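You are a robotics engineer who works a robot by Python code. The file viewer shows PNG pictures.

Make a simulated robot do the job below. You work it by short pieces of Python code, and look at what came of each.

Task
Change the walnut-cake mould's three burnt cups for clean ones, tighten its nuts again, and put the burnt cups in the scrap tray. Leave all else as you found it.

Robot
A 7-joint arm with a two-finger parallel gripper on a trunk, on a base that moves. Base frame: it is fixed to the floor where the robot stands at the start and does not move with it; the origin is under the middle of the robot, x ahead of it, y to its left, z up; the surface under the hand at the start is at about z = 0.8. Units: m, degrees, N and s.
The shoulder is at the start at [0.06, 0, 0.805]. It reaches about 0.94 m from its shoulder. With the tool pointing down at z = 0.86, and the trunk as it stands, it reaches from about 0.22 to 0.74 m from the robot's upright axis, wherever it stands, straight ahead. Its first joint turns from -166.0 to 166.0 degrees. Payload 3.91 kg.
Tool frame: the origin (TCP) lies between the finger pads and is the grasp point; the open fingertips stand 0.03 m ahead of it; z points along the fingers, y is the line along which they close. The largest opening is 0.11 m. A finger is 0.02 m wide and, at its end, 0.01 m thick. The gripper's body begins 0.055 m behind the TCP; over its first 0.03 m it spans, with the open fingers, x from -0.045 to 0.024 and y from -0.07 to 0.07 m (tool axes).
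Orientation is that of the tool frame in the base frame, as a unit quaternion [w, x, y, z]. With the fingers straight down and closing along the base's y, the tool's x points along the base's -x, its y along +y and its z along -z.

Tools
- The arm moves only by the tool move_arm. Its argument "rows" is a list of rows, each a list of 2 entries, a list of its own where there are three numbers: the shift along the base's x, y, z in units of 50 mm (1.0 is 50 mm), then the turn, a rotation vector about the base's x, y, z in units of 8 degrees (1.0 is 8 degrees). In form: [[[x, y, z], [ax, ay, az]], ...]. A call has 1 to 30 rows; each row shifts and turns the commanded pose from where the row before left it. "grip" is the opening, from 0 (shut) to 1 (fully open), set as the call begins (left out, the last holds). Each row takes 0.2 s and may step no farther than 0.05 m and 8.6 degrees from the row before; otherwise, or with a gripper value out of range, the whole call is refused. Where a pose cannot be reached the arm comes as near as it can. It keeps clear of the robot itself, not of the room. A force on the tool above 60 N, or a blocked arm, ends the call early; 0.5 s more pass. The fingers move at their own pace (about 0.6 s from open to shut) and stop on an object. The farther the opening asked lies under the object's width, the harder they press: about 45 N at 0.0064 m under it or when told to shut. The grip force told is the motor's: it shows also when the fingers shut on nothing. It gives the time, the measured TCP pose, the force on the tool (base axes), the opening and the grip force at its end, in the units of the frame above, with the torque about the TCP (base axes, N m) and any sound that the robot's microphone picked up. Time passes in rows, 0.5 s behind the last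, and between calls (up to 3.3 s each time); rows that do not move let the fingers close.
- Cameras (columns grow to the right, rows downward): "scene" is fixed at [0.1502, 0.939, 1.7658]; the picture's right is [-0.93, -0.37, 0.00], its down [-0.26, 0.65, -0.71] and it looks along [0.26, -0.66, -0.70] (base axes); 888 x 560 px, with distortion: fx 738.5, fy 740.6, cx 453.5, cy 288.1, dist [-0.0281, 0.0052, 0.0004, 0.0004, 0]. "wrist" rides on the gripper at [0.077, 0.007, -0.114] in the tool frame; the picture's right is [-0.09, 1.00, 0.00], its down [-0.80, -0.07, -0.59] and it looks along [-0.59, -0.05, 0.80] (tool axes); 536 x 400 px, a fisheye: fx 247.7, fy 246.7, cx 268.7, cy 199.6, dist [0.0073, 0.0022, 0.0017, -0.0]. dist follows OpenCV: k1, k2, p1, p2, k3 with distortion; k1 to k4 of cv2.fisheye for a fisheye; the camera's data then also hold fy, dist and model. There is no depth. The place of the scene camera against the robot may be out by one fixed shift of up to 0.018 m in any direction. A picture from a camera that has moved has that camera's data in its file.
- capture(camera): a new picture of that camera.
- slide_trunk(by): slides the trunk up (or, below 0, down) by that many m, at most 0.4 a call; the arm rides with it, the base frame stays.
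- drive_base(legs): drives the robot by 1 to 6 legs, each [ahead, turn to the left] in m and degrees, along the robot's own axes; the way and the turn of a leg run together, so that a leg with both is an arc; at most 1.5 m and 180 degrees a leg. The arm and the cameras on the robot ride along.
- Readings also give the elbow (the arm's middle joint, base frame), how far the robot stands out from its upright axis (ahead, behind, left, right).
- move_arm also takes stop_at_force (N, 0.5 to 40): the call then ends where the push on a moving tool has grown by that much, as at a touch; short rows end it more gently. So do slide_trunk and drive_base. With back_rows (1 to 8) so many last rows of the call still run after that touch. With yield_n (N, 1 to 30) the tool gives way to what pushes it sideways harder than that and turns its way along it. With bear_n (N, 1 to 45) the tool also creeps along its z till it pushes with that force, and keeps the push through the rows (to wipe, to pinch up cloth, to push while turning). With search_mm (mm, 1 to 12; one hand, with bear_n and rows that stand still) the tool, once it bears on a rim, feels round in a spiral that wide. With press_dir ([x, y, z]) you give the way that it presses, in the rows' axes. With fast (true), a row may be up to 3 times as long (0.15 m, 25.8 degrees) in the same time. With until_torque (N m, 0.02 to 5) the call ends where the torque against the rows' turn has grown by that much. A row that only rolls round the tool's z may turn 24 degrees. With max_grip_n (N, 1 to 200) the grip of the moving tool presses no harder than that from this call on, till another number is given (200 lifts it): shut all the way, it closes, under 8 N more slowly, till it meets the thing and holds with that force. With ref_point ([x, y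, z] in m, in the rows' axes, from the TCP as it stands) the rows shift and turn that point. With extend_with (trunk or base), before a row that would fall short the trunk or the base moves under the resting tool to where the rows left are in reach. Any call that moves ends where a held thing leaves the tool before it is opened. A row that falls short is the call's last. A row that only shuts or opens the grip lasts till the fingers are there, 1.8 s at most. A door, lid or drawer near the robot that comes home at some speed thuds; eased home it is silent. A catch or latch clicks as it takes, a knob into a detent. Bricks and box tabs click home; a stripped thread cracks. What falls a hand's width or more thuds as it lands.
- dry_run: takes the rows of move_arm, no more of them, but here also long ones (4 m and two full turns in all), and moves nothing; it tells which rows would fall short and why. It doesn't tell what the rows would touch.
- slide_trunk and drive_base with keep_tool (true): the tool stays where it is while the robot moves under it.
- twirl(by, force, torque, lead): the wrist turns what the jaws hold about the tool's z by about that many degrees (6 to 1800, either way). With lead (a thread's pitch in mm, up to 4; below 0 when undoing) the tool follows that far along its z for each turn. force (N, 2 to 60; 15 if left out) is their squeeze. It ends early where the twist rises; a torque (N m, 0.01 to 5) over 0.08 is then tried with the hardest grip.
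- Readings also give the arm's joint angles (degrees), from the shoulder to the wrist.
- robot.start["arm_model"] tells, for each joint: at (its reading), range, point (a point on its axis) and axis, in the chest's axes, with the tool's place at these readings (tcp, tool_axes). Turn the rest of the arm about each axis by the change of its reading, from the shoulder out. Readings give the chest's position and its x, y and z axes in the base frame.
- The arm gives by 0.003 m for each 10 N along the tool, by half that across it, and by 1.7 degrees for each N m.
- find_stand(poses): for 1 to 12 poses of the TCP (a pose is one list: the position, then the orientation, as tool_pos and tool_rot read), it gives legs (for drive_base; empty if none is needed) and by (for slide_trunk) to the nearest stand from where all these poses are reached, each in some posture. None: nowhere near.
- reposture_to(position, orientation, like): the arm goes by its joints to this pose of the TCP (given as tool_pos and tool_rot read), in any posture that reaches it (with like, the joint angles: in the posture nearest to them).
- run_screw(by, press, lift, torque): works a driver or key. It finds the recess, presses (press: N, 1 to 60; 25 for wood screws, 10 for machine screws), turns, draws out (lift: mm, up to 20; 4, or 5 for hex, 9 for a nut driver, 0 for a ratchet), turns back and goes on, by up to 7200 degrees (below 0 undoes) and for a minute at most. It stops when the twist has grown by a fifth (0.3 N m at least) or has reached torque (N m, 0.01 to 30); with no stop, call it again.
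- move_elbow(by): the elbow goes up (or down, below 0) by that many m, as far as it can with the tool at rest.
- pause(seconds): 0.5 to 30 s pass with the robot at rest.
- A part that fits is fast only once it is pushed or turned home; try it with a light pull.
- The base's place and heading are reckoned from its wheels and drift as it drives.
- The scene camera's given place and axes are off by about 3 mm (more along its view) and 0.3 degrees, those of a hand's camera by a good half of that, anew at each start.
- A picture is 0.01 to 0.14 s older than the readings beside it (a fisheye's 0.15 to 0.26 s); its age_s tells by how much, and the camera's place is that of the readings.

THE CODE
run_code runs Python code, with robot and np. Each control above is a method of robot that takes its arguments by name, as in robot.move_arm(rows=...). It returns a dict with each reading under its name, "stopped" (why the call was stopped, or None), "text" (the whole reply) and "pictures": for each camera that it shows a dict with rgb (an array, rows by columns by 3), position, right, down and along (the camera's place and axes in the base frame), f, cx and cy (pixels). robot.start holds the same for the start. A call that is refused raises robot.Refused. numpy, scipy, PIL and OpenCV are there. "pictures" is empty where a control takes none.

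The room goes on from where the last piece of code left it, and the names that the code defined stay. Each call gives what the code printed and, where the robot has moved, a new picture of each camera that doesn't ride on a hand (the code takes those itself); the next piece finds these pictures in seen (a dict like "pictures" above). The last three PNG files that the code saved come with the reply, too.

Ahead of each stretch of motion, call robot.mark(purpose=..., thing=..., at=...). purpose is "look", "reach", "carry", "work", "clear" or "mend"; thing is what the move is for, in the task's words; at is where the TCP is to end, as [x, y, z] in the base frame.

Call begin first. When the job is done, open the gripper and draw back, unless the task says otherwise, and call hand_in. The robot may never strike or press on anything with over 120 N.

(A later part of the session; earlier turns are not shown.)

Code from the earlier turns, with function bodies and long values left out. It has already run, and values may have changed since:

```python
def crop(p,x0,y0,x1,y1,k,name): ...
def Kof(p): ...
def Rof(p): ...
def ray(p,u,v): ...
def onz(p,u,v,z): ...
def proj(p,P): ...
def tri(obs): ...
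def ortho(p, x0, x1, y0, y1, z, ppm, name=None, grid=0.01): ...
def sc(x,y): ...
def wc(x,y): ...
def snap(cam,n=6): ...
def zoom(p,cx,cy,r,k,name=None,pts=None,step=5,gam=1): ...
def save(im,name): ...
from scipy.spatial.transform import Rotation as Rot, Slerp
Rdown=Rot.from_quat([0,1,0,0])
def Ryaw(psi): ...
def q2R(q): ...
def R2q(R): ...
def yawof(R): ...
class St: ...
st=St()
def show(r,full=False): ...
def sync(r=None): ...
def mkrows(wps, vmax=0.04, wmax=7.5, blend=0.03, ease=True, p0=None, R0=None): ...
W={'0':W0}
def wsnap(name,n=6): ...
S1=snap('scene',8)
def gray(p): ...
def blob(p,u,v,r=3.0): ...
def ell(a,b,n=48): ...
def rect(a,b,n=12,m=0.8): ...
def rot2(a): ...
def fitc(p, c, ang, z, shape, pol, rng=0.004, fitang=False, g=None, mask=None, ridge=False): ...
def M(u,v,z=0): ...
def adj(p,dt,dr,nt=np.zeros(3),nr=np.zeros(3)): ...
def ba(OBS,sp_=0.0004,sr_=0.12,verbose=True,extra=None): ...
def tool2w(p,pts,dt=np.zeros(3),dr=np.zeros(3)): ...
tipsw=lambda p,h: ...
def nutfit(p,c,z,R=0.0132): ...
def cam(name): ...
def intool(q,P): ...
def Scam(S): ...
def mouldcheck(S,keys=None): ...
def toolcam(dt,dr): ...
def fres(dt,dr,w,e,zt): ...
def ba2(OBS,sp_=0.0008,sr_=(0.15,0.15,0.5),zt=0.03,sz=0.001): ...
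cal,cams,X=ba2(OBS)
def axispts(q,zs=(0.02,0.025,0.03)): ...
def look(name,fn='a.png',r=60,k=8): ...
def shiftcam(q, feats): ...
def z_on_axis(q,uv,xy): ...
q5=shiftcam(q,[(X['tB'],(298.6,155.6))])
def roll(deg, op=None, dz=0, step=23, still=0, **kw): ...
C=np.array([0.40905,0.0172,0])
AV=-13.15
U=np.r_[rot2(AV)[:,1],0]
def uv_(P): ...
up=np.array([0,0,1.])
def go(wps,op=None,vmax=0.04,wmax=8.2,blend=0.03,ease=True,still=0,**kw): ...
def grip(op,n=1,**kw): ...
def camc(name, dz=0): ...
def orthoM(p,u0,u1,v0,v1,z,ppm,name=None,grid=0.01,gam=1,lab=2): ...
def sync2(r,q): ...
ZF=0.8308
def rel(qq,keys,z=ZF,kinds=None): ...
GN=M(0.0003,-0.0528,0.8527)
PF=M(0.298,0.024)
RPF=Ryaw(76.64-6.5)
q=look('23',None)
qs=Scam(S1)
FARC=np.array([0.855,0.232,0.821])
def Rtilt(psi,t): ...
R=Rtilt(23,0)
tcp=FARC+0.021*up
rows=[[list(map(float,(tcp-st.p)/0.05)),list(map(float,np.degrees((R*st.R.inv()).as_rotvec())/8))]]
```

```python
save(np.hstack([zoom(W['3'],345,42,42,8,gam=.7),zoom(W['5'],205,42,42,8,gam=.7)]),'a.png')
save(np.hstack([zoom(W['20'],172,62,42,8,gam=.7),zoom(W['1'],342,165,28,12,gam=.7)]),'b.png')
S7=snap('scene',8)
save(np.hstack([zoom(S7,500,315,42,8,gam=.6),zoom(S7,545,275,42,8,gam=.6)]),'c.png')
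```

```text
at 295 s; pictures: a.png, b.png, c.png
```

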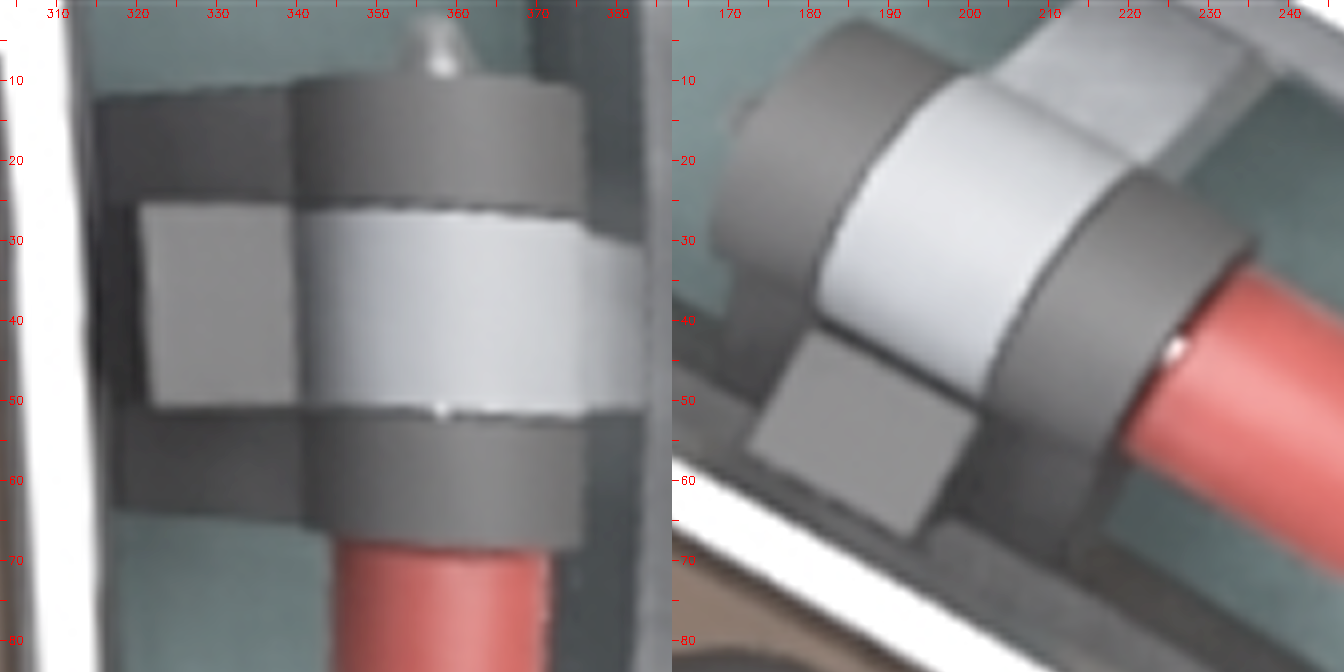

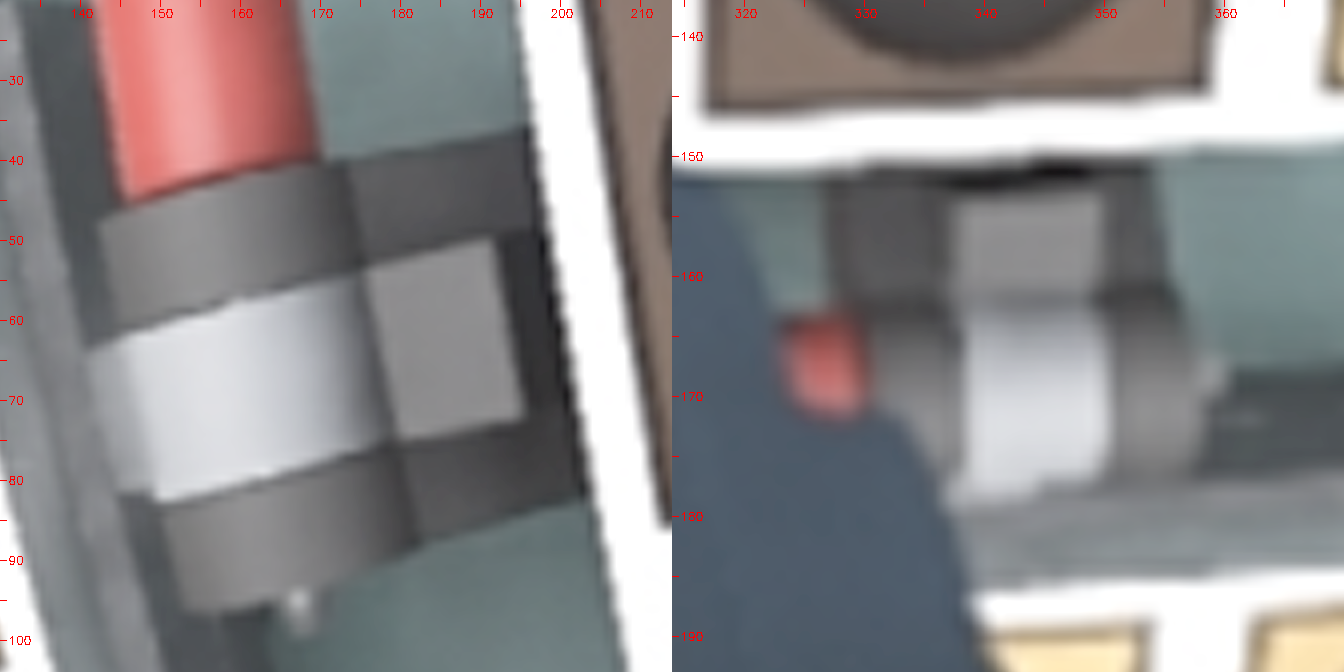

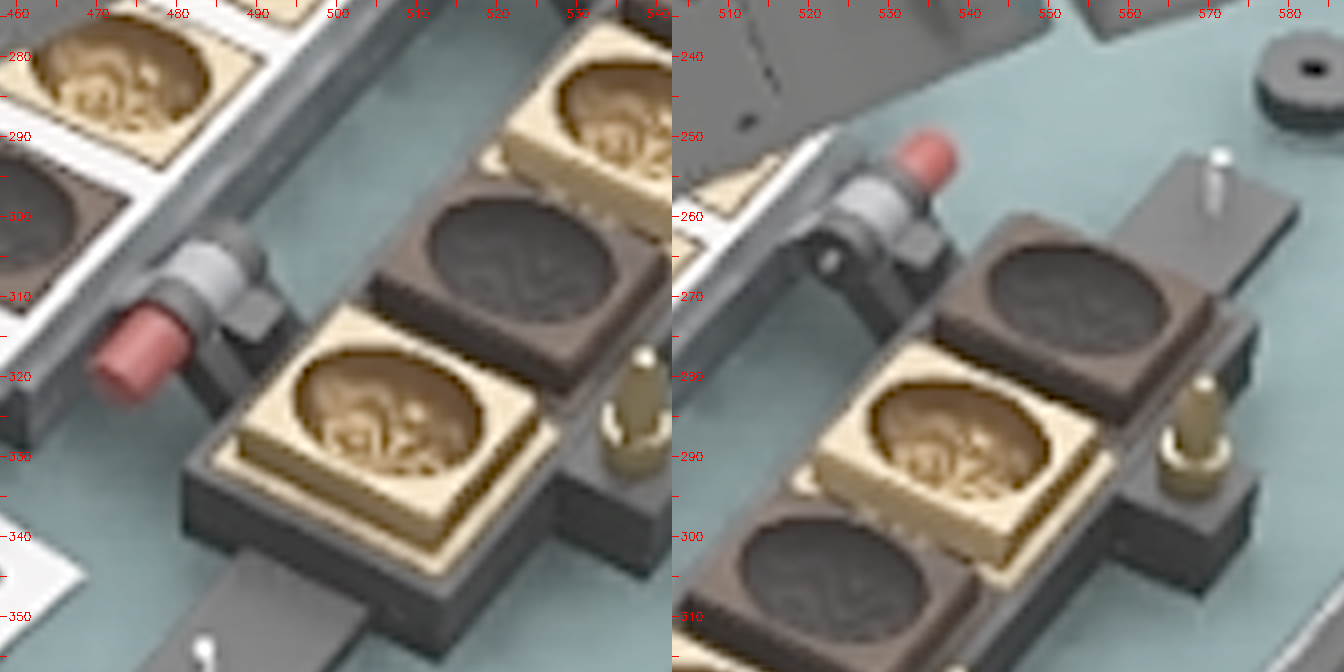

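```python
for o in ([(cams['3'],322,50.8),(q5,192.7,67.7),(camc('20'),191.5,49.8),(cams['1'],337.3,153.6)],[(cams['3'],320.4,25.4),(q5,172.6,55.6),(camc('20'),195.3,72),(cams['1'],349.8,153)],[(q5,201,52),(cams['1'],337.3,162)]):
    P,res=tri(o); print(uv_(P),round(P[2],4),np.round(res*1e3,1))
# tray top / flange top from the scene
for nm,uv in [('tray top near-left corner',(513,347.3)),('flange corner',(512.7,345)),('cup top corner',(512.5,339)),('tray bottom',(513,355.5))]:
    print(nm,[ (z,uv_(onz(cams['S'],*uv,z))) for z in (0.7995,0.818,0.8205,0.8308)])
```

```text
(-0.0815, -0.0189) 0.8316 [0.4 0.2 0.9 0.5]
(-0.0685, -0.0188) 0.8313 [0.4 0.1 0.7 0.3]
(-0.0815, -0.0095) 0.8326 [0.2 0.2]
tray top near-left corner [(0.7995, (0.0947, -0.0753)), (0.818, (0.1091, -0.0828)), (0.8205, (0.111, -0.0838)), (0.8308, (0.119, -0.088))]
flange corner [(0.7995, (0.0906, -0.0722)), (0.818, (0.105, -0.0798)), (0.8205, (0.107, -0.0808)), (0.8308, (0.115, -0.085))]
cup top corner [(0.7995, (0.0791, -0.0648)), (0.818, (0.0938, -0.0725)), (0.8205, (0.0957, -0.0735)), (0.8308, (0.1039, -0.0778))]
tray bottom [(0.7995, (0.1103, -0.0848)), (0.818, (0.1243, -0.0921)), (0.8205, (0.1262, -0.0931)), (0.8308, (0.134, -0.0972))]
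at 295 s; pictures: none, as the robot has not moved
```

```python
def uvz(P): return (*uv_(P),round(float(P[2]),4))
for o in ([(cams['3'],341,65.5),(camc('20'),173,40.3),(cams['1'],329.3,161.7),(q5,219,56.5)],[(cams['3'],339.5,10.5),(camc('20'),182,88.5),(cams['1'],355.8,160.8)]):
    P,res=tri(o); print(uvz(P),np.round(res*1e3,1))
# intersect rays with the plane u=const
def onu(p,uu,vv,u):
    d=ray(p,uu,vv); o=np.array(p['position']); t=(u-(o-C)@U)/(d@U); return o+t*d
print([uvz(onu(q5,a,b,-0.0915)) for a,b in[(219,56.5),(216,62),(212.5,68)]])
print([uvz(onu(cams['S'],a,b,-0.0585)) for a,b in[(525.5,267),(529,271.5),(533,275),(521,267),(527,276)]])
print([uvz(onu(cams['S'],a,b,0.0915)) for a,b in[(483,316),(486,320),(488.5,323),(480,318),(485,325)]])
pts=[M(u,v,z) for u in(-0.103,-0.084) for v in(-0.0242,-0.0137) for z in(0.8225,)]
save(np.hstack([zoom(q5,205,55,30,11,gam=.55,pts=proj(q5,pts)),zoom(cams['1'],340,160,22,15,gam=.55)]),'a.png')
save(np.hstack([zoom(S7,484,316,15,22,gam=.5),zoom(S7,529,266,15,22,gam=.5)]),'b.png')
```

```text
(-0.0893, -0.008, 0.8273) [0.5 0.8 0.6 0.6]
(-0.0605, -0.0087, 0.83) [0.4 0.8 0.5]
[(-0.0915, -0.0055, 0.8413), (-0.0915, -0.0088, 0.8393), (-0.0915, -0.0125, 0.8381)]
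[(-0.0585, -0.0064, 0.8323), (-0.0585, -0.0144, 0.8253), (-0.0585, -0.0233, 0.8213), (-0.0585, 0.0028, 0.8275), (-0.0585, -0.0112, 0.8123)]
[(0.0915, -0.011, 0.8354), (0.0915, -0.0173, 0.8292), (0.0915, -0.0226, 0.825), (0.0915, -0.0052, 0.8268), (0.0915, -0.0158, 0.8157)]
at 295 s; pictures: a.png, b.png
```

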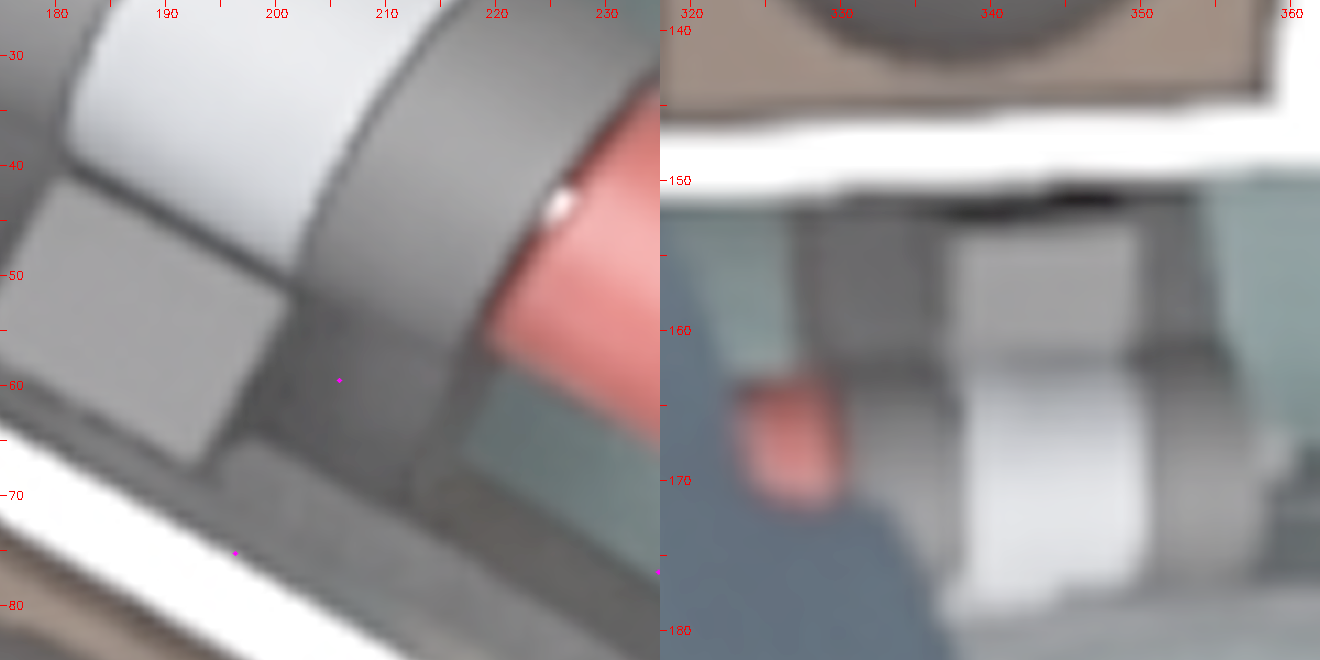

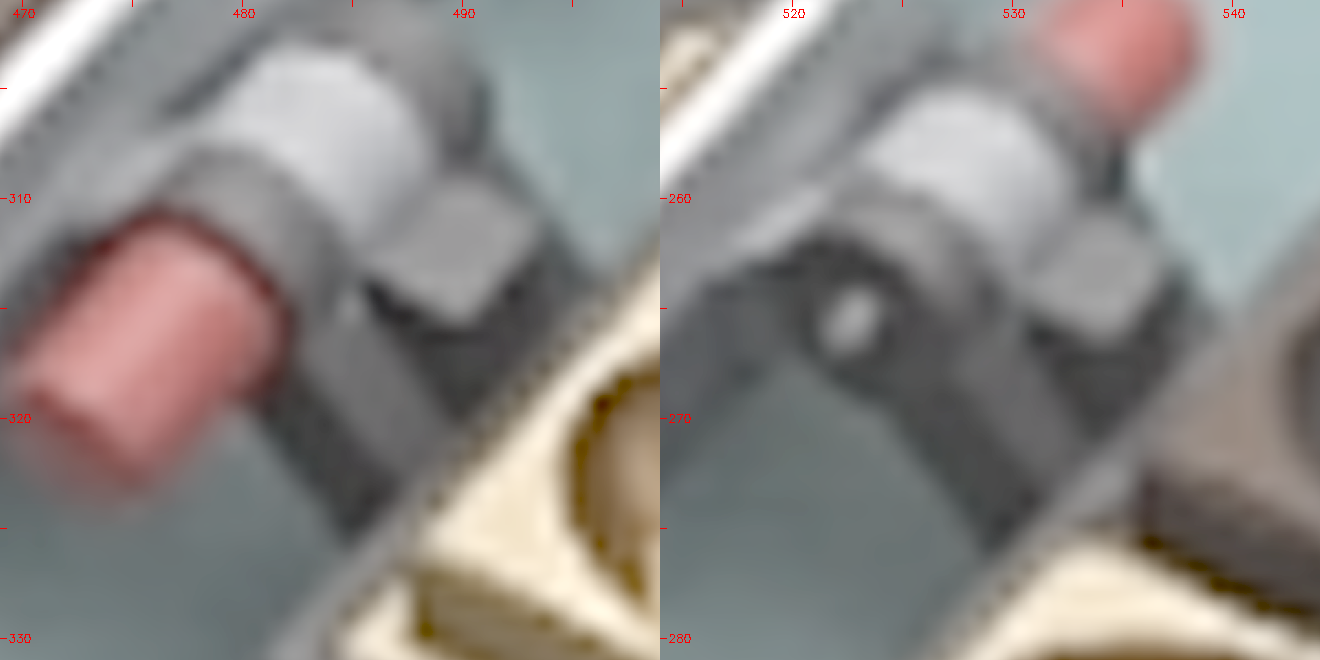

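```python
print([uvz(onu(cams['S'],a,b,0.0893)) for a,b in[(482.3,317.3),(487,322.5),(480.3,319.3),(485,325.3)]])
print([uvz(onu(cams['S'],a,b,-0.0605)) for a,b in[(527,267.8),(531.7,273.3),(524.7,269),(529,276)]])
print([uvz(onu(q5,a,b,-0.0893)) for a,b in[(216,58.5),(211,70)]])
P,res=tri([(q5,216,58.5),(cams['3'],341,65.5),(cams['1'],329.3,161.7)]); print(uvz(P),res)
for z in (0.815,0.818,0.8205): print(z,uvz(onz(q5,211,70,z)),uvz(onz(q5,196.5,64.5,z)))
```

```text
[(0.0893, -0.0084, 0.8286), (0.0893, -0.0182, 0.8216), (0.0893, -0.0045, 0.8213), (0.0893, -0.0145, 0.8122)]
[(-0.0605, -0.0086, 0.83), (-0.0605, -0.0193, 0.8219), (-0.0605, -0.0041, 0.8246), (-0.0605, -0.0143, 0.8124)]
[(-0.0893, -0.0092, 0.8288), (-0.0893, -0.018, 0.8196)]
(-0.0895, -0.009, 0.8301) [4.67158511e-05 8.05041103e-05 6.14057201e-05]
0.815 (-0.0888, -0.019, 0.815) (-0.0796, -0.0205, 0.815)
0.818 (-0.0891, -0.0183, 0.818) (-0.0801, -0.0198, 0.818)
0.8205 (-0.0894, -0.0178, 0.8205) (-0.0806, -0.0192, 0.8205)
at 295 s; pictures: none, as the robot has not moved
```

```python
RM=Ryaw(76.72)
G0=M(-0.1003,-0.0528,0.853)
robot.mark(purpose='reach',thing='burnt cup, near right',at=list(map(float,G0)))
r=go([(PF+0.912*up,None),(M(-0.1003,-0.0528,0.912),RM),(G0+0.024*up,None)],vmax=0.042,blend=0.03,still=2)
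q=look('24',None); crop(q,0,0,536,400,2.5,'a.png')
qq=camc('24')
def fitcup(qq,c,ang,z,isburnt=False,rng=0.003):
    g=gray(qq)
    f=fitc(qq,c,ang,z,ell(0.0218,0.0182),1,rng=rng,g=g)
    f2=fitc(qq,f['c'],ang,z,rect(0.025,0.021),0,rng=0.0015,fitang=True,g=g)
    print('ell',np.round(np.array(uv_(f['c']))*1e3,2),np.round(f['d'],2),f['n'],'| rect',np.round(np.array(uv_(f2['c']))*1e3,2),'ang %.2f'%f2['ang'],np.round(f2['d'],2),f2['n'])
    return f,f2
for k in('N0','N1','F0'): fitcup(qq,X[k],AV,ZF)
orthoM(qq,-0.17,-0.0,-0.11,0.03,ZF,6000,'b.png',gam=.7);
```

```text
t 297.9 pos [0.3339, -0.0681, 0.8765] yaw 76.60 zax [ 0.0012 -0.0016] F [-0.6, -0.1, -0.7] M [0.03, -0.01, -0.06] open 0.0674 gF 0.0 stopped None
    mean force: [-0.13, 0.24, 0.05] | joint angles: [1.8, -14.3, -10.0, 127.3, -2.8, 66.6, -87.0] | joints allow a turn about the tool's z of: [340.0, -90.0] | trunk travel left (down, up): [-0.253, 0.357]
    cmd [ 0.3348 -0.0685  0.877 ] err mm [-0.9  0.4 -0.5]
cam in tool [ 0.077   0.0076 -0.1144]
tcp [ 0.3331 -0.0681  0.8764] yaw 76.64
ell [-80.  -52.2] [0.28 0.26] 48 | rect [-80.5 -52.1] ang -12.87 [-1.15  0.9 ] 35
ell [-26.2 -52.2] [ 0.01 -0.67] 28 | rect [-24.7 -51.2] ang -12.82 [0.07 0.49] 35
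ell [-80.   52.7] [-0.01  0.22] 47 | rect [-80.3  52.6] ang -13.34 [0.76 1.14] 42
at 298 s; pictures: scene, a.png, b.png
```

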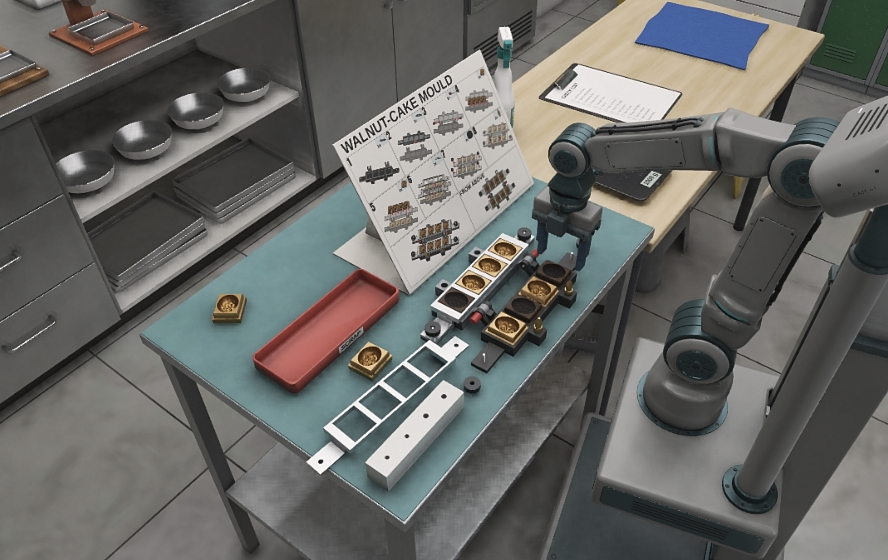

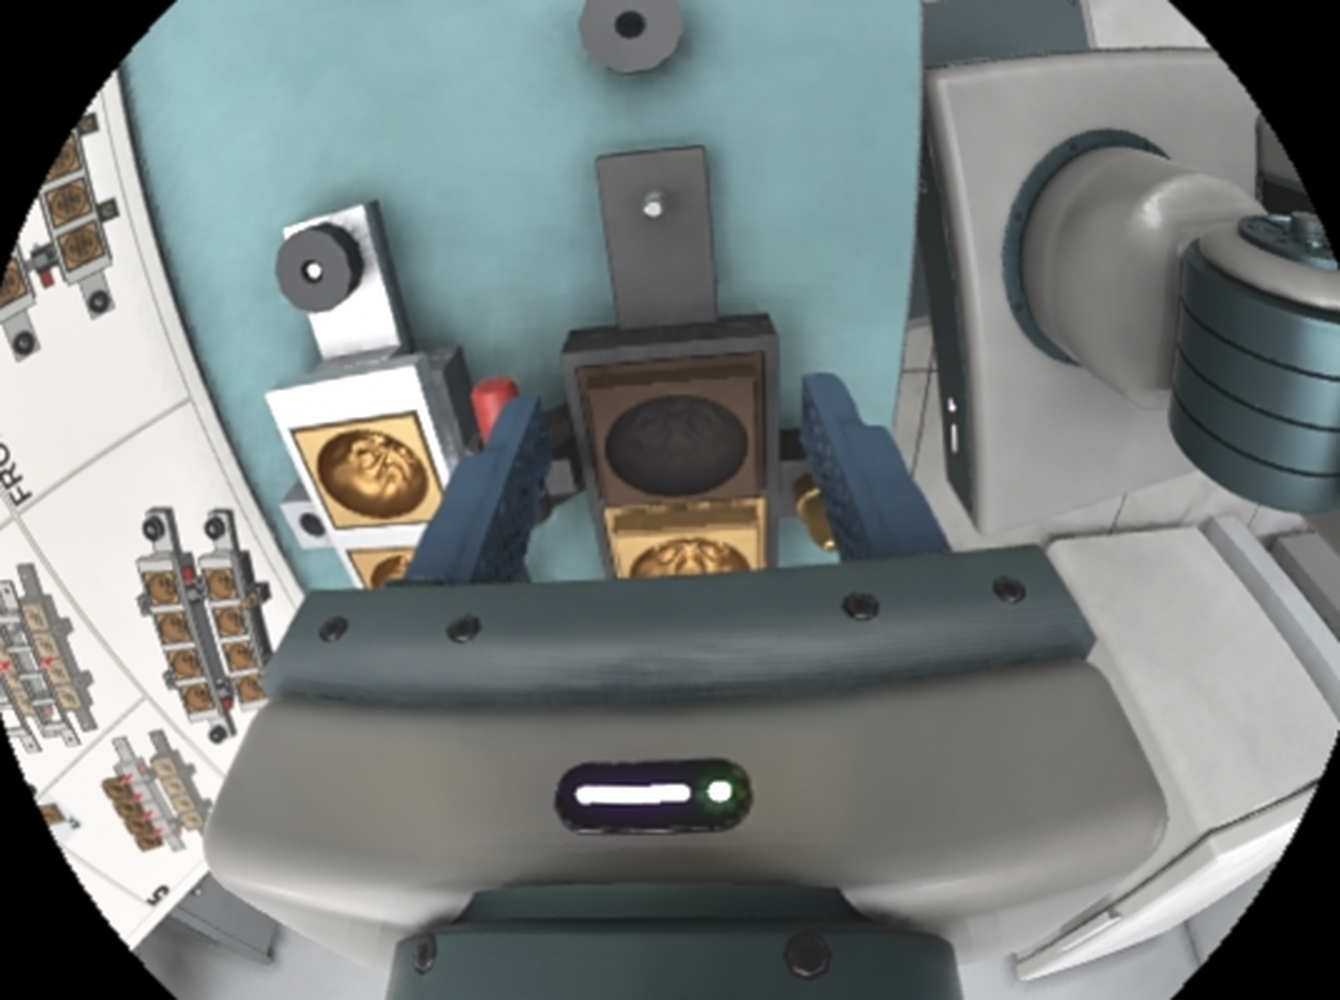

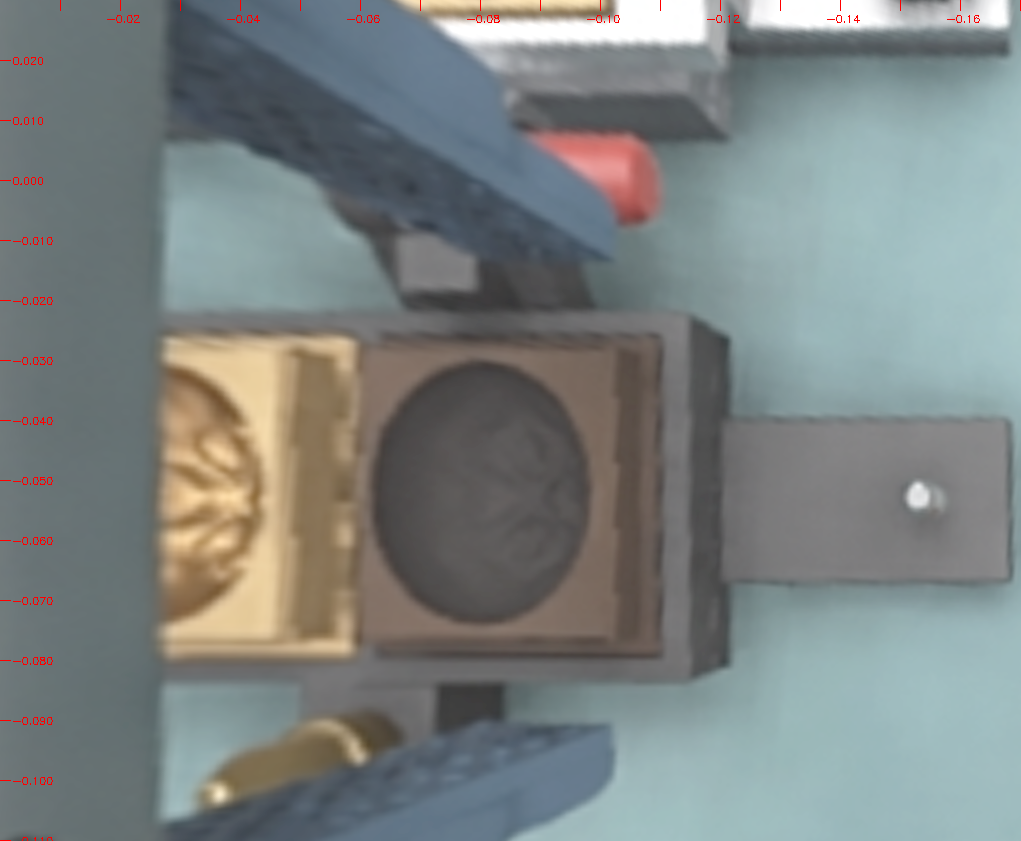

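```python
G0=M(-0.0995,-0.0522,0.8526)
r=go([(G0+0.012*up,None),(G0,None)],op=0.058,vmax=0.005,ease=False,stop_at_force=5,still=2,blend=0.003)
q=look('25',None)
fitcup(camc('25'),X['N0'],AV,ZF); fitcup(camc('25'),X['F0'],AV,ZF)
if not r['stopped']:
    r=grip(0.0); q=look('26',None); fitcup(camc('26'),X['N0'],AV,ZF)
crop(q,120,40,420,250,4,'a.png')
```

```text
t 299.5 pos [0.3352, -0.0674, 0.8515] yaw 76.60 zax [ 0.0012 -0.0016] F [0.7, -0.2, 0.3] M [-0.01, -0.01, -0.01] open 0.0579 gF 0.1 stopped None
    mean force: [-0.3, -0.28, -0.41] | joint angles: [1.7, -12.7, -10.2, 130.2, -2.6, 62.2, -87.1] | joints allow a turn about the tool's z of: [270.0, -90.0] | trunk travel left (down, up): [-0.253, 0.357]
    cmd [ 0.3356 -0.0678  0.8526] err mm [-0.4  0.4 -1.1]
cam in tool [ 0.0773  0.007  -0.1157]
tcp [ 0.3348 -0.0679  0.8526] yaw 76.68
ell [-79.4 -52.6] [0.46 0.47] 46 | rect [-80.6 -52.7] ang -13.09 [-0.71  0.69] 40
ell [-79.5  52.9] [0.18 0.23] 45 | rect [-79.7  52.7] ang -13.13 [0.89 1.37] 47
t 300.5 pos [0.3351, -0.0673, 0.8513] yaw 76.60 zax [ 0.0012 -0.0016] F [0.9, 0.2, -0.1] M [0.0, 0.02, 0.06] open 0.0492 gF 44.8 stopped None
    mean force: [0.16, 0.09, 0.2] | joint angles: [1.7, -12.7, -10.2, 130.2, -2.6, 62.1, -87.1] | joints allow a turn about the tool's z of: [270.0, -90.0] | trunk travel left (down, up): [-0.253, 0.357]
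cam in tool [ 0.0773  0.007  -0.1157]
tcp [ 0.3347 -0.0677  0.8525] yaw 76.68
ell [-79.2 -52.1] [0.47 0.47] 46 | rect [-79.2 -51.6] ang -13.21 [-0.5 -0.6] 38
at 301 s; pictures: scene, a.png
```

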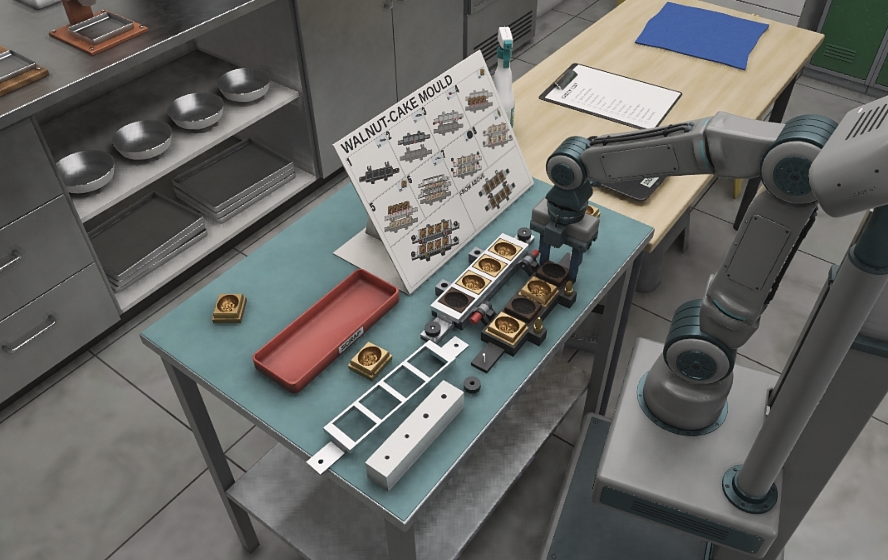

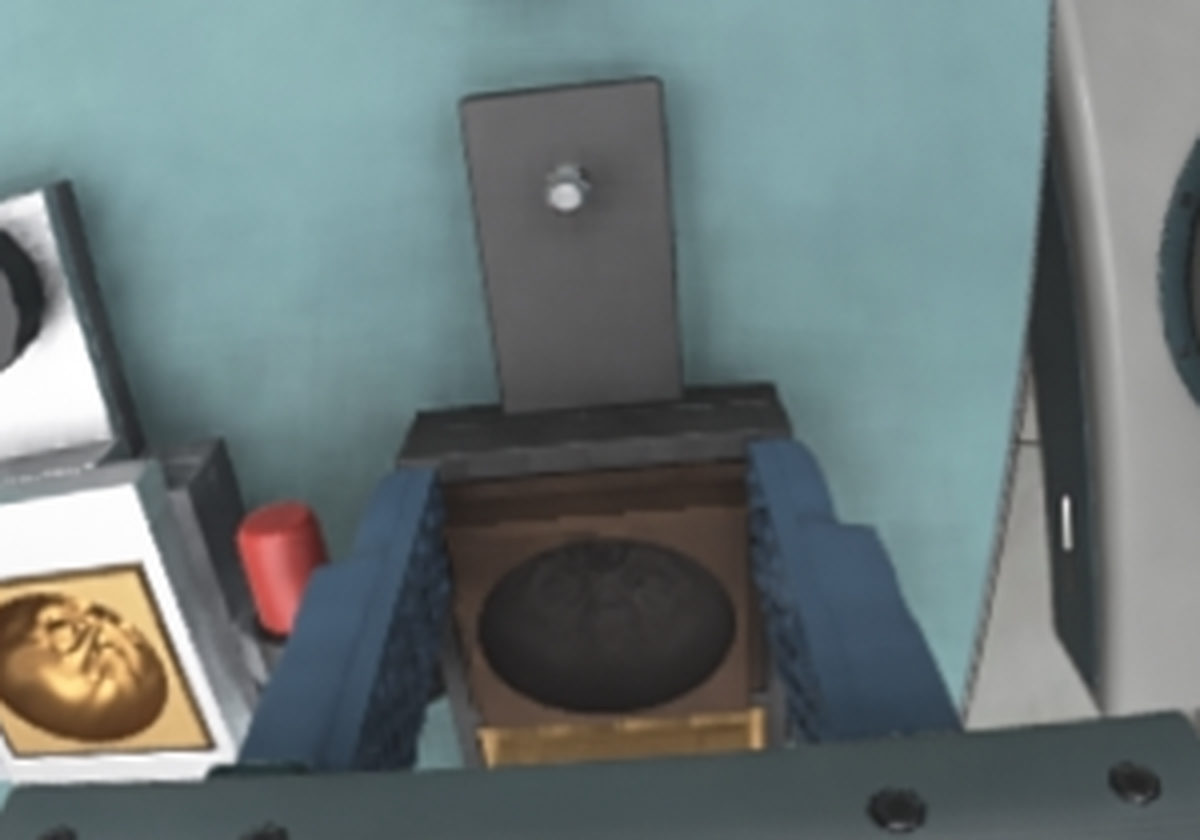

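```python
TR1=M(0.255,0.187)
robot.mark(purpose='carry',thing='burnt cup, near right',at=[*map(float,TR1[:2]),0.846])
r=go([(G0+0.022*up,None)],vmax=0.005,ease=False,stop_at_force=10,still=2)
q=look('27',None); crop(q,120,40,420,250,4,'a.png')
fitcup(camc('27'),X['N0'],AV,ZF+0.022); fitcup(camc('27'),X['F0'],AV,ZF);
```

```text
t 302.1 pos [0.3341, -0.068, 0.8745] yaw 76.60 zax [ 0.0012 -0.0016] F [-0.2, 0.1, -0.5] M [-0.03, 0.02, 0.02] open 0.0492 gF 45.3 stopped None
    mean force: [0.01, 0.2, -0.82] | joint angles: [1.6, -14.0, -10.0, 127.5, -2.8, 66.1, -86.8] | joints allow a turn about the tool's z of: [340.0, -90.0] | trunk travel left (down, up): [-0.253, 0.357]
    cmd [ 0.3356 -0.0678  0.8746] err mm [-1.5 -0.2 -0.1]
cam in tool [ 0.0769  0.0065 -0.1135]
tcp [ 0.3344 -0.0682  0.8735] yaw 76.56
ell [-79.2 -52.1] [0.49 0.48] 46 | rect [-79.1 -51.4] ang -13.37 [-0.33 -0.53] 36
ell [-79.6  53.1] [0.1  0.29] 47 | rect [-78.9  52.9] ang -13.12 [0.89 0.3 ] 48
at 302 s; pictures: scene, a.png
```

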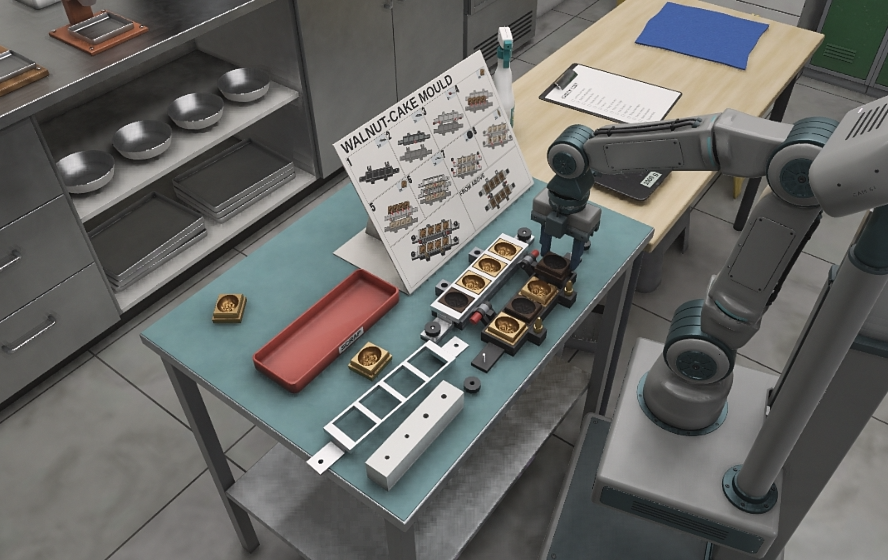

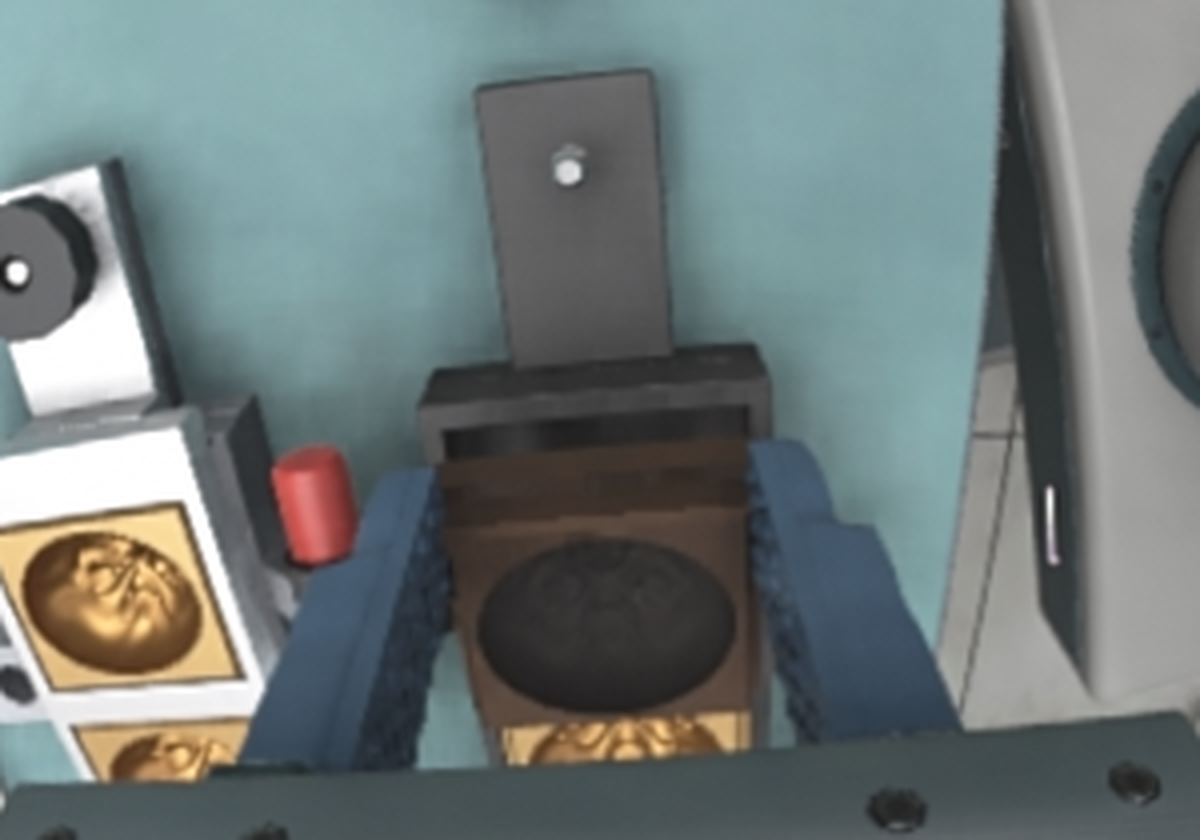

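```python
r=go([(G0+0.058*up,None),(M(0.12,0.06,0.915),Ryaw(22)),(TR1+0.905*up,Ryaw(-12)),(TR1+0.854*up,None)],vmax=0.038,blend=0.03)
r=go([(TR1+0.840*up,None)],vmax=0.0025,ease=False,stop_at_force=3)
q=look('28',None); crop(q,0,0,536,400,2,'a.png')
S8=snap('scene',8); zoom(S8,552,278,30,14,'b.png',gam=.55);
```

```text
t 305.8 pos [0.6484, 0.2247, 0.853] yaw -12.17 zax [-0.0042 -0.0016] F [-0.2, 0.1, -2.3] M [0.03, 0.02, 0.02] open 0.0492 gF 45.0 stopped None
    joint angles: [-19.1, 41.2, 3.5, 56.6, -2.5, 82.4, 34.3] | joints allow a turn about the tool's z of: [150.0, -220.0] | trunk travel left (down, up): [-0.253, 0.357]
    cmd [0.6492 0.223  0.854 ] err mm [-0.8  1.7 -1. ]
t 307.4 pos [0.6489, 0.2234, 0.8459] yaw -12.06 zax [-0.0022 -0.0018] F [0.4, 0.6, 0.0] M [0.0, 0.02, 0.05] open 0.0492 gF 44.9 stopped stopped in row 5: the force on the tool changed by as much as was asked; the commanded pose now lies on the row's line, as far along as the tool got
    joint angles: [-19.1, 41.2, 3.5, 57.8, -2.5, 81.2, 34.2] | joints allow a turn about the tool's z of: [150.0, -220.0] | trunk travel left (down, up): [-0.253, 0.357] | stopped in row 5: the force on the tool changed by as much as was asked; the commanded pose now lies on the row's line, as far along as the tool got
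    cmd [0.6492 0.223  0.8459] err mm [-0.3  0.4  0. ]
cam in tool [ 0.0759  0.0058 -0.1138]
tcp [0.6496 0.2223 0.8451] yaw -11.97
at 307 s; pictures: scene, a.png, b.png
```

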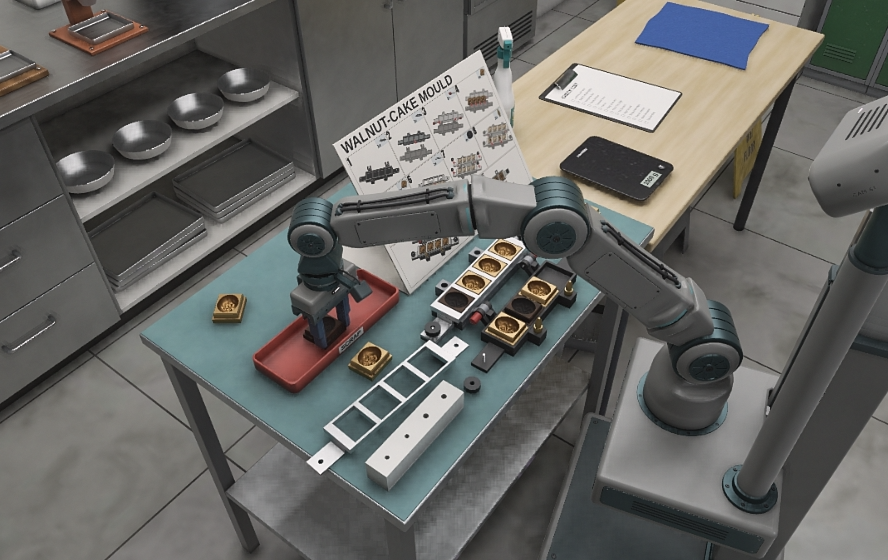

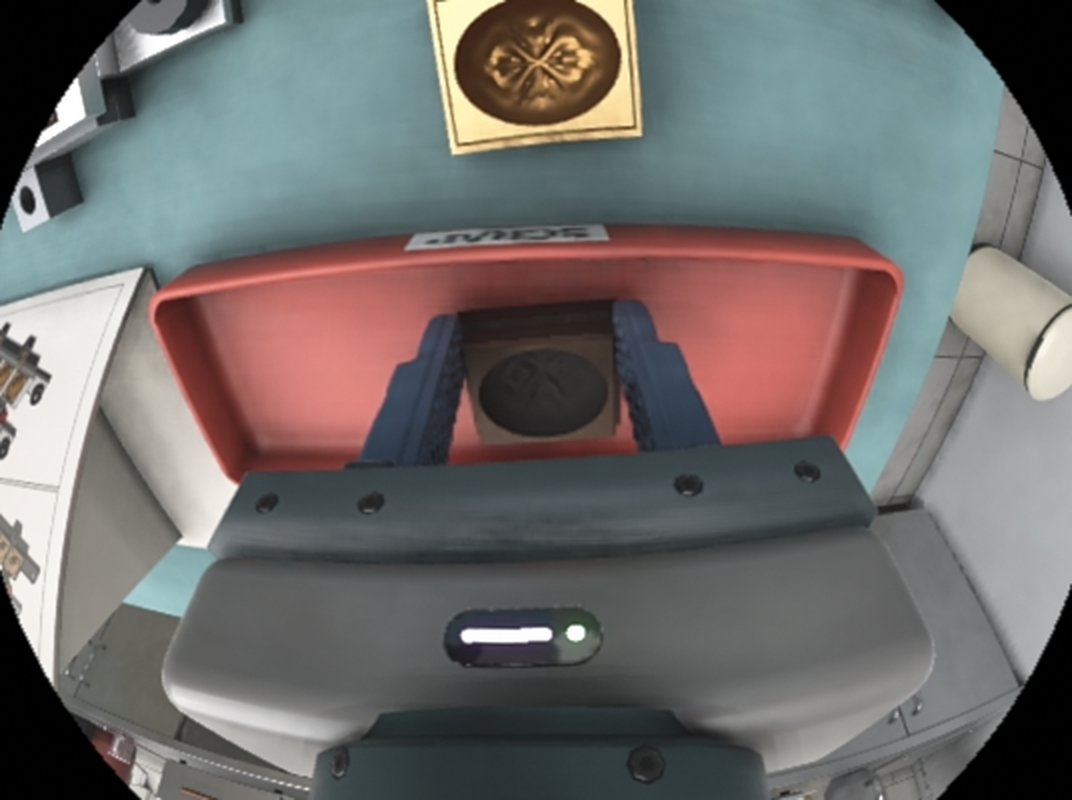

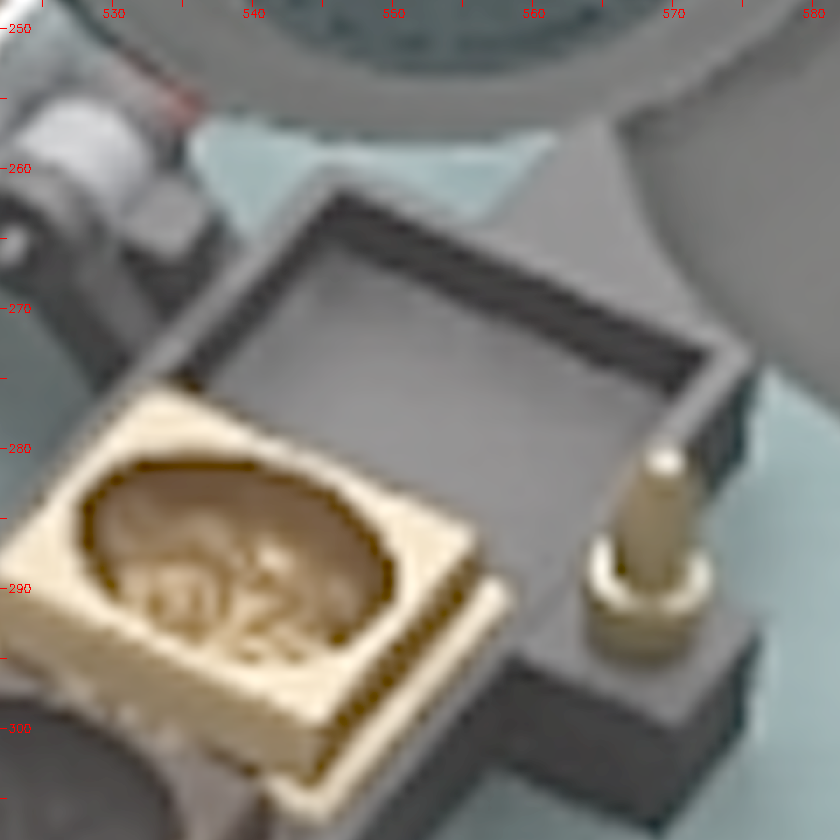

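```python
robot.mark(purpose='clear',thing='burnt cup, near right',at=list(map(float,st.p+0.04*up)))
r=grip(0.062)
q=look('29',None); qq=camc('29')
for z in (0.820,0.821,0.822):
    f=fitc(qq,[0.5678,0.2491],79.2,z,ell(0.0218,0.0182),1,rng=0.003,fitang=True); print(z,np.round(f['c'],4),round(f['ang'],2),np.round(f['d'],2),f['n'])
f2=fitc(qq,f['c'],79.2,0.810,rect(0.029,0.025),-1,rng=0.002,fitang=True,mask=lambda P,N:N[:,1]<0.5); print(np.round(f2['c'],4),round(f2['ang'],2),np.round(f2['d'],2),f2['n'],f2['N'])
f3=fitc(camc('23'),f['c'],79.2,0.821,rect(0.0245,0.0205),-1,rng=0.0015,fitang=True); print(np.round(f3['c'],4),round(f3['ang'],2),np.round(f3['d'],2),f3['n'],f3['N'])
zoom(qq,268,45,60,8,'a.png',pts=proj(qq,f2['E']));
```

```text
t 308.1 pos [0.6489, 0.2236, 0.8457] yaw -12.06 zax [-0.0022 -0.0018] F [-0.8, -0.8, 1.7] M [0.02, 0.02, -0.02] open 0.0622 gF 0.0 stopped None
    mean force: [-0.06, -0.07, -0.13] | joint angles: [-19.1, 41.3, 3.5, 57.8, -2.5, 81.2, 34.3] | joints allow a turn about the tool's z of: [150.0, -220.0] | trunk travel left (down, up): [-0.253, 0.357]
cam in tool [ 0.0758  0.0058 -0.1138]
tcp [0.6496 0.2224 0.8449] yaw -11.97
0.82 [0.5665 0.248  0.82  ] 79.54 [0.4  0.43] 41
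0.821 [0.5665 0.248  0.821 ] 79.62 [0.24 0.3 ] 41
0.822 [0.5666 0.248  0.822 ] 79.7 [0.09 0.17] 41
[0.5663 0.248  0.81  ] 79.13 [-0.59 -0.  ] 36 36
[0.5674 0.2489 0.821 ] 79.16 [-0.56 -0.05] 48 48
at 308 s; pictures: scene, a.png
```

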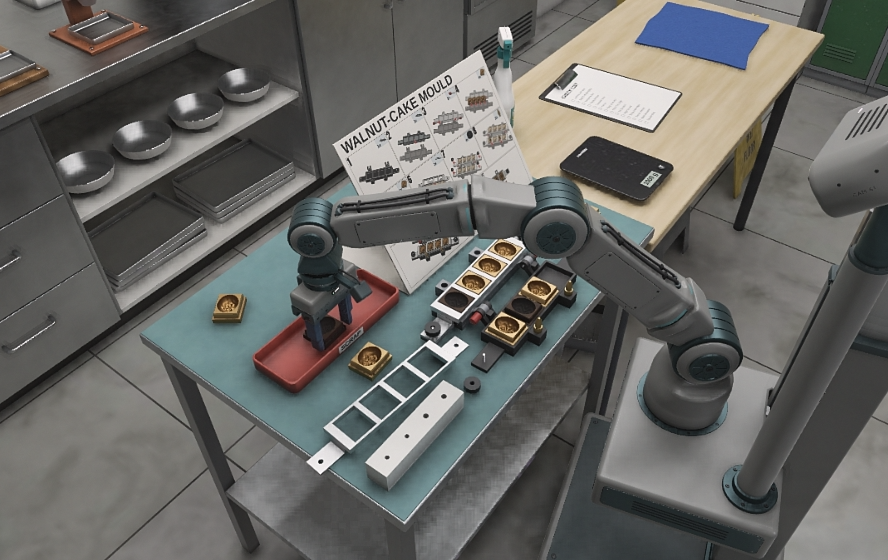

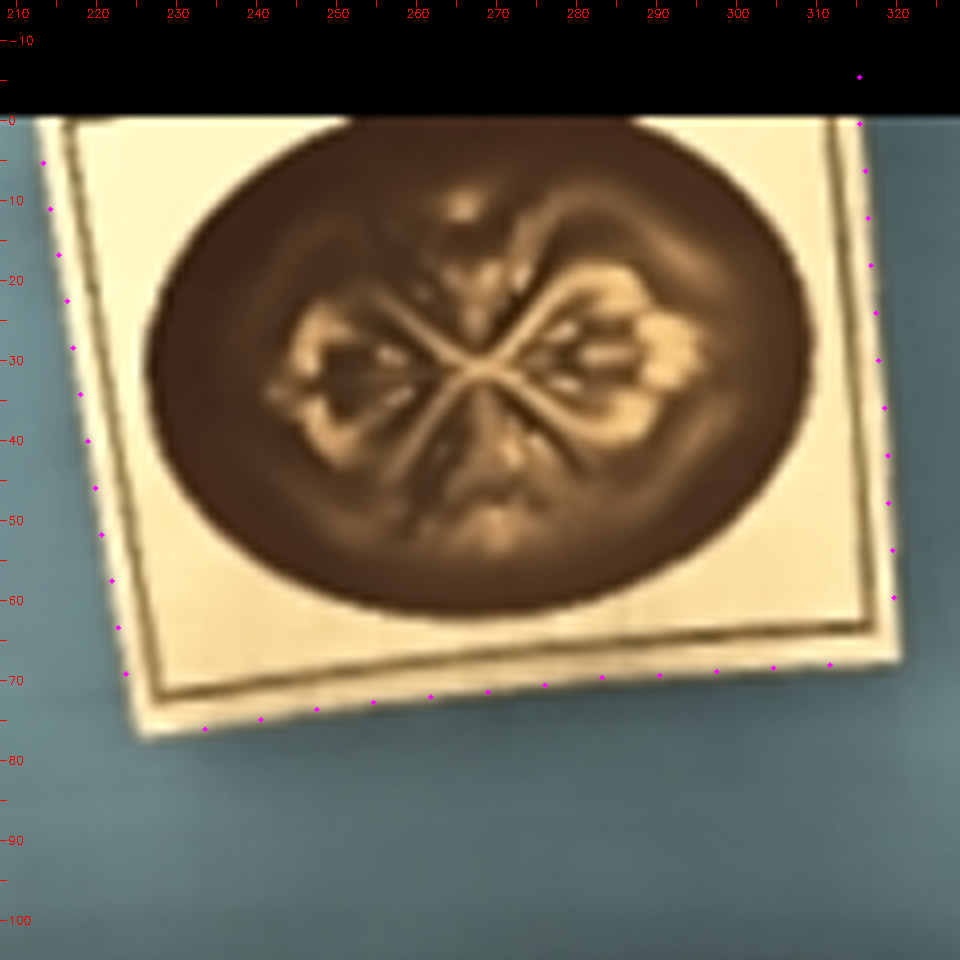

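```python
MID=np.array([0.5665,0.248,0.8215]); Rm=Ryaw(-10.85)
GM=MID+0.0203*Rm.as_matrix()[:,0]; GM[2]=0.8430
robot.mark(purpose='reach',thing='clean cup, beside the tray',at=list(map(float,GM)))
r=go([(TR1+0.882*up,None),(np.r_[GM[:2],0.882],Rm),(GM+0.01*up,None),(GM,None)],vmax=0.022,blend=0.015,still=2)
q=look('30',None); crop(q,120,40,420,250,4,'a.png')
def cupintool(name,x0=-0.0203,zt=0.0218,rng=0.003):
    qq=camc(name); c=qq['tcp']+qq['Rt'].apply([x0,0,zt]); a=yawof(qq['Rt'])+90
    f=fitc(qq,c,a,c[2],ell(0.0218,0.0182),1,rng=rng,fitang=True)
    print(name,'in tool',np.round(intool(qq,f['c'])*1e3,2),'dang %.2f'%(f['ang']-a),np.round(f['d'],2),f['n']); return f
for n in('26','27','28','30'): cupintool(n)
```

```text
t 310.6 pos [0.5471, 0.2534, 0.843] yaw -11.25 zax [ 0.0018 -0.0022] F [0.2, -0.2, 0.4] M [-0.01, 0.01, -0.01] open 0.0622 gF 0.1 stopped None
    mean force: [-0.04, -0.19, 0.28] | joint angles: [-24.3, 26.9, 4.6, 82.6, -2.4, 70.6, 40.4] | joints allow a turn about the tool's z of: [170.0, -250.0] | trunk travel left (down, up): [-0.253, 0.357]
    cmd [0.5466 0.2518 0.843 ] err mm [0.5 1.6 0. ]
cam in tool [ 0.077   0.0062 -0.1148]
tcp [0.5468 0.253  0.8432] yaw -11.19
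26 in tool [-20.3   -0.05  21.8 ] dang 0.30 [0.49 0.46] 46
27 in tool [-20.27  -0.05  21.8 ] dang 0.18 [0.48 0.51] 46
28 in tool [-2.028e+01 -1.000e-02  2.180e+01] dang 0.41 [0.47 0.44] 48
30 in tool [-21.21   0.4   21.8 ] dang -0.15 [0.11 0.15] 47
at 311 s; pictures: scene, a.png
```

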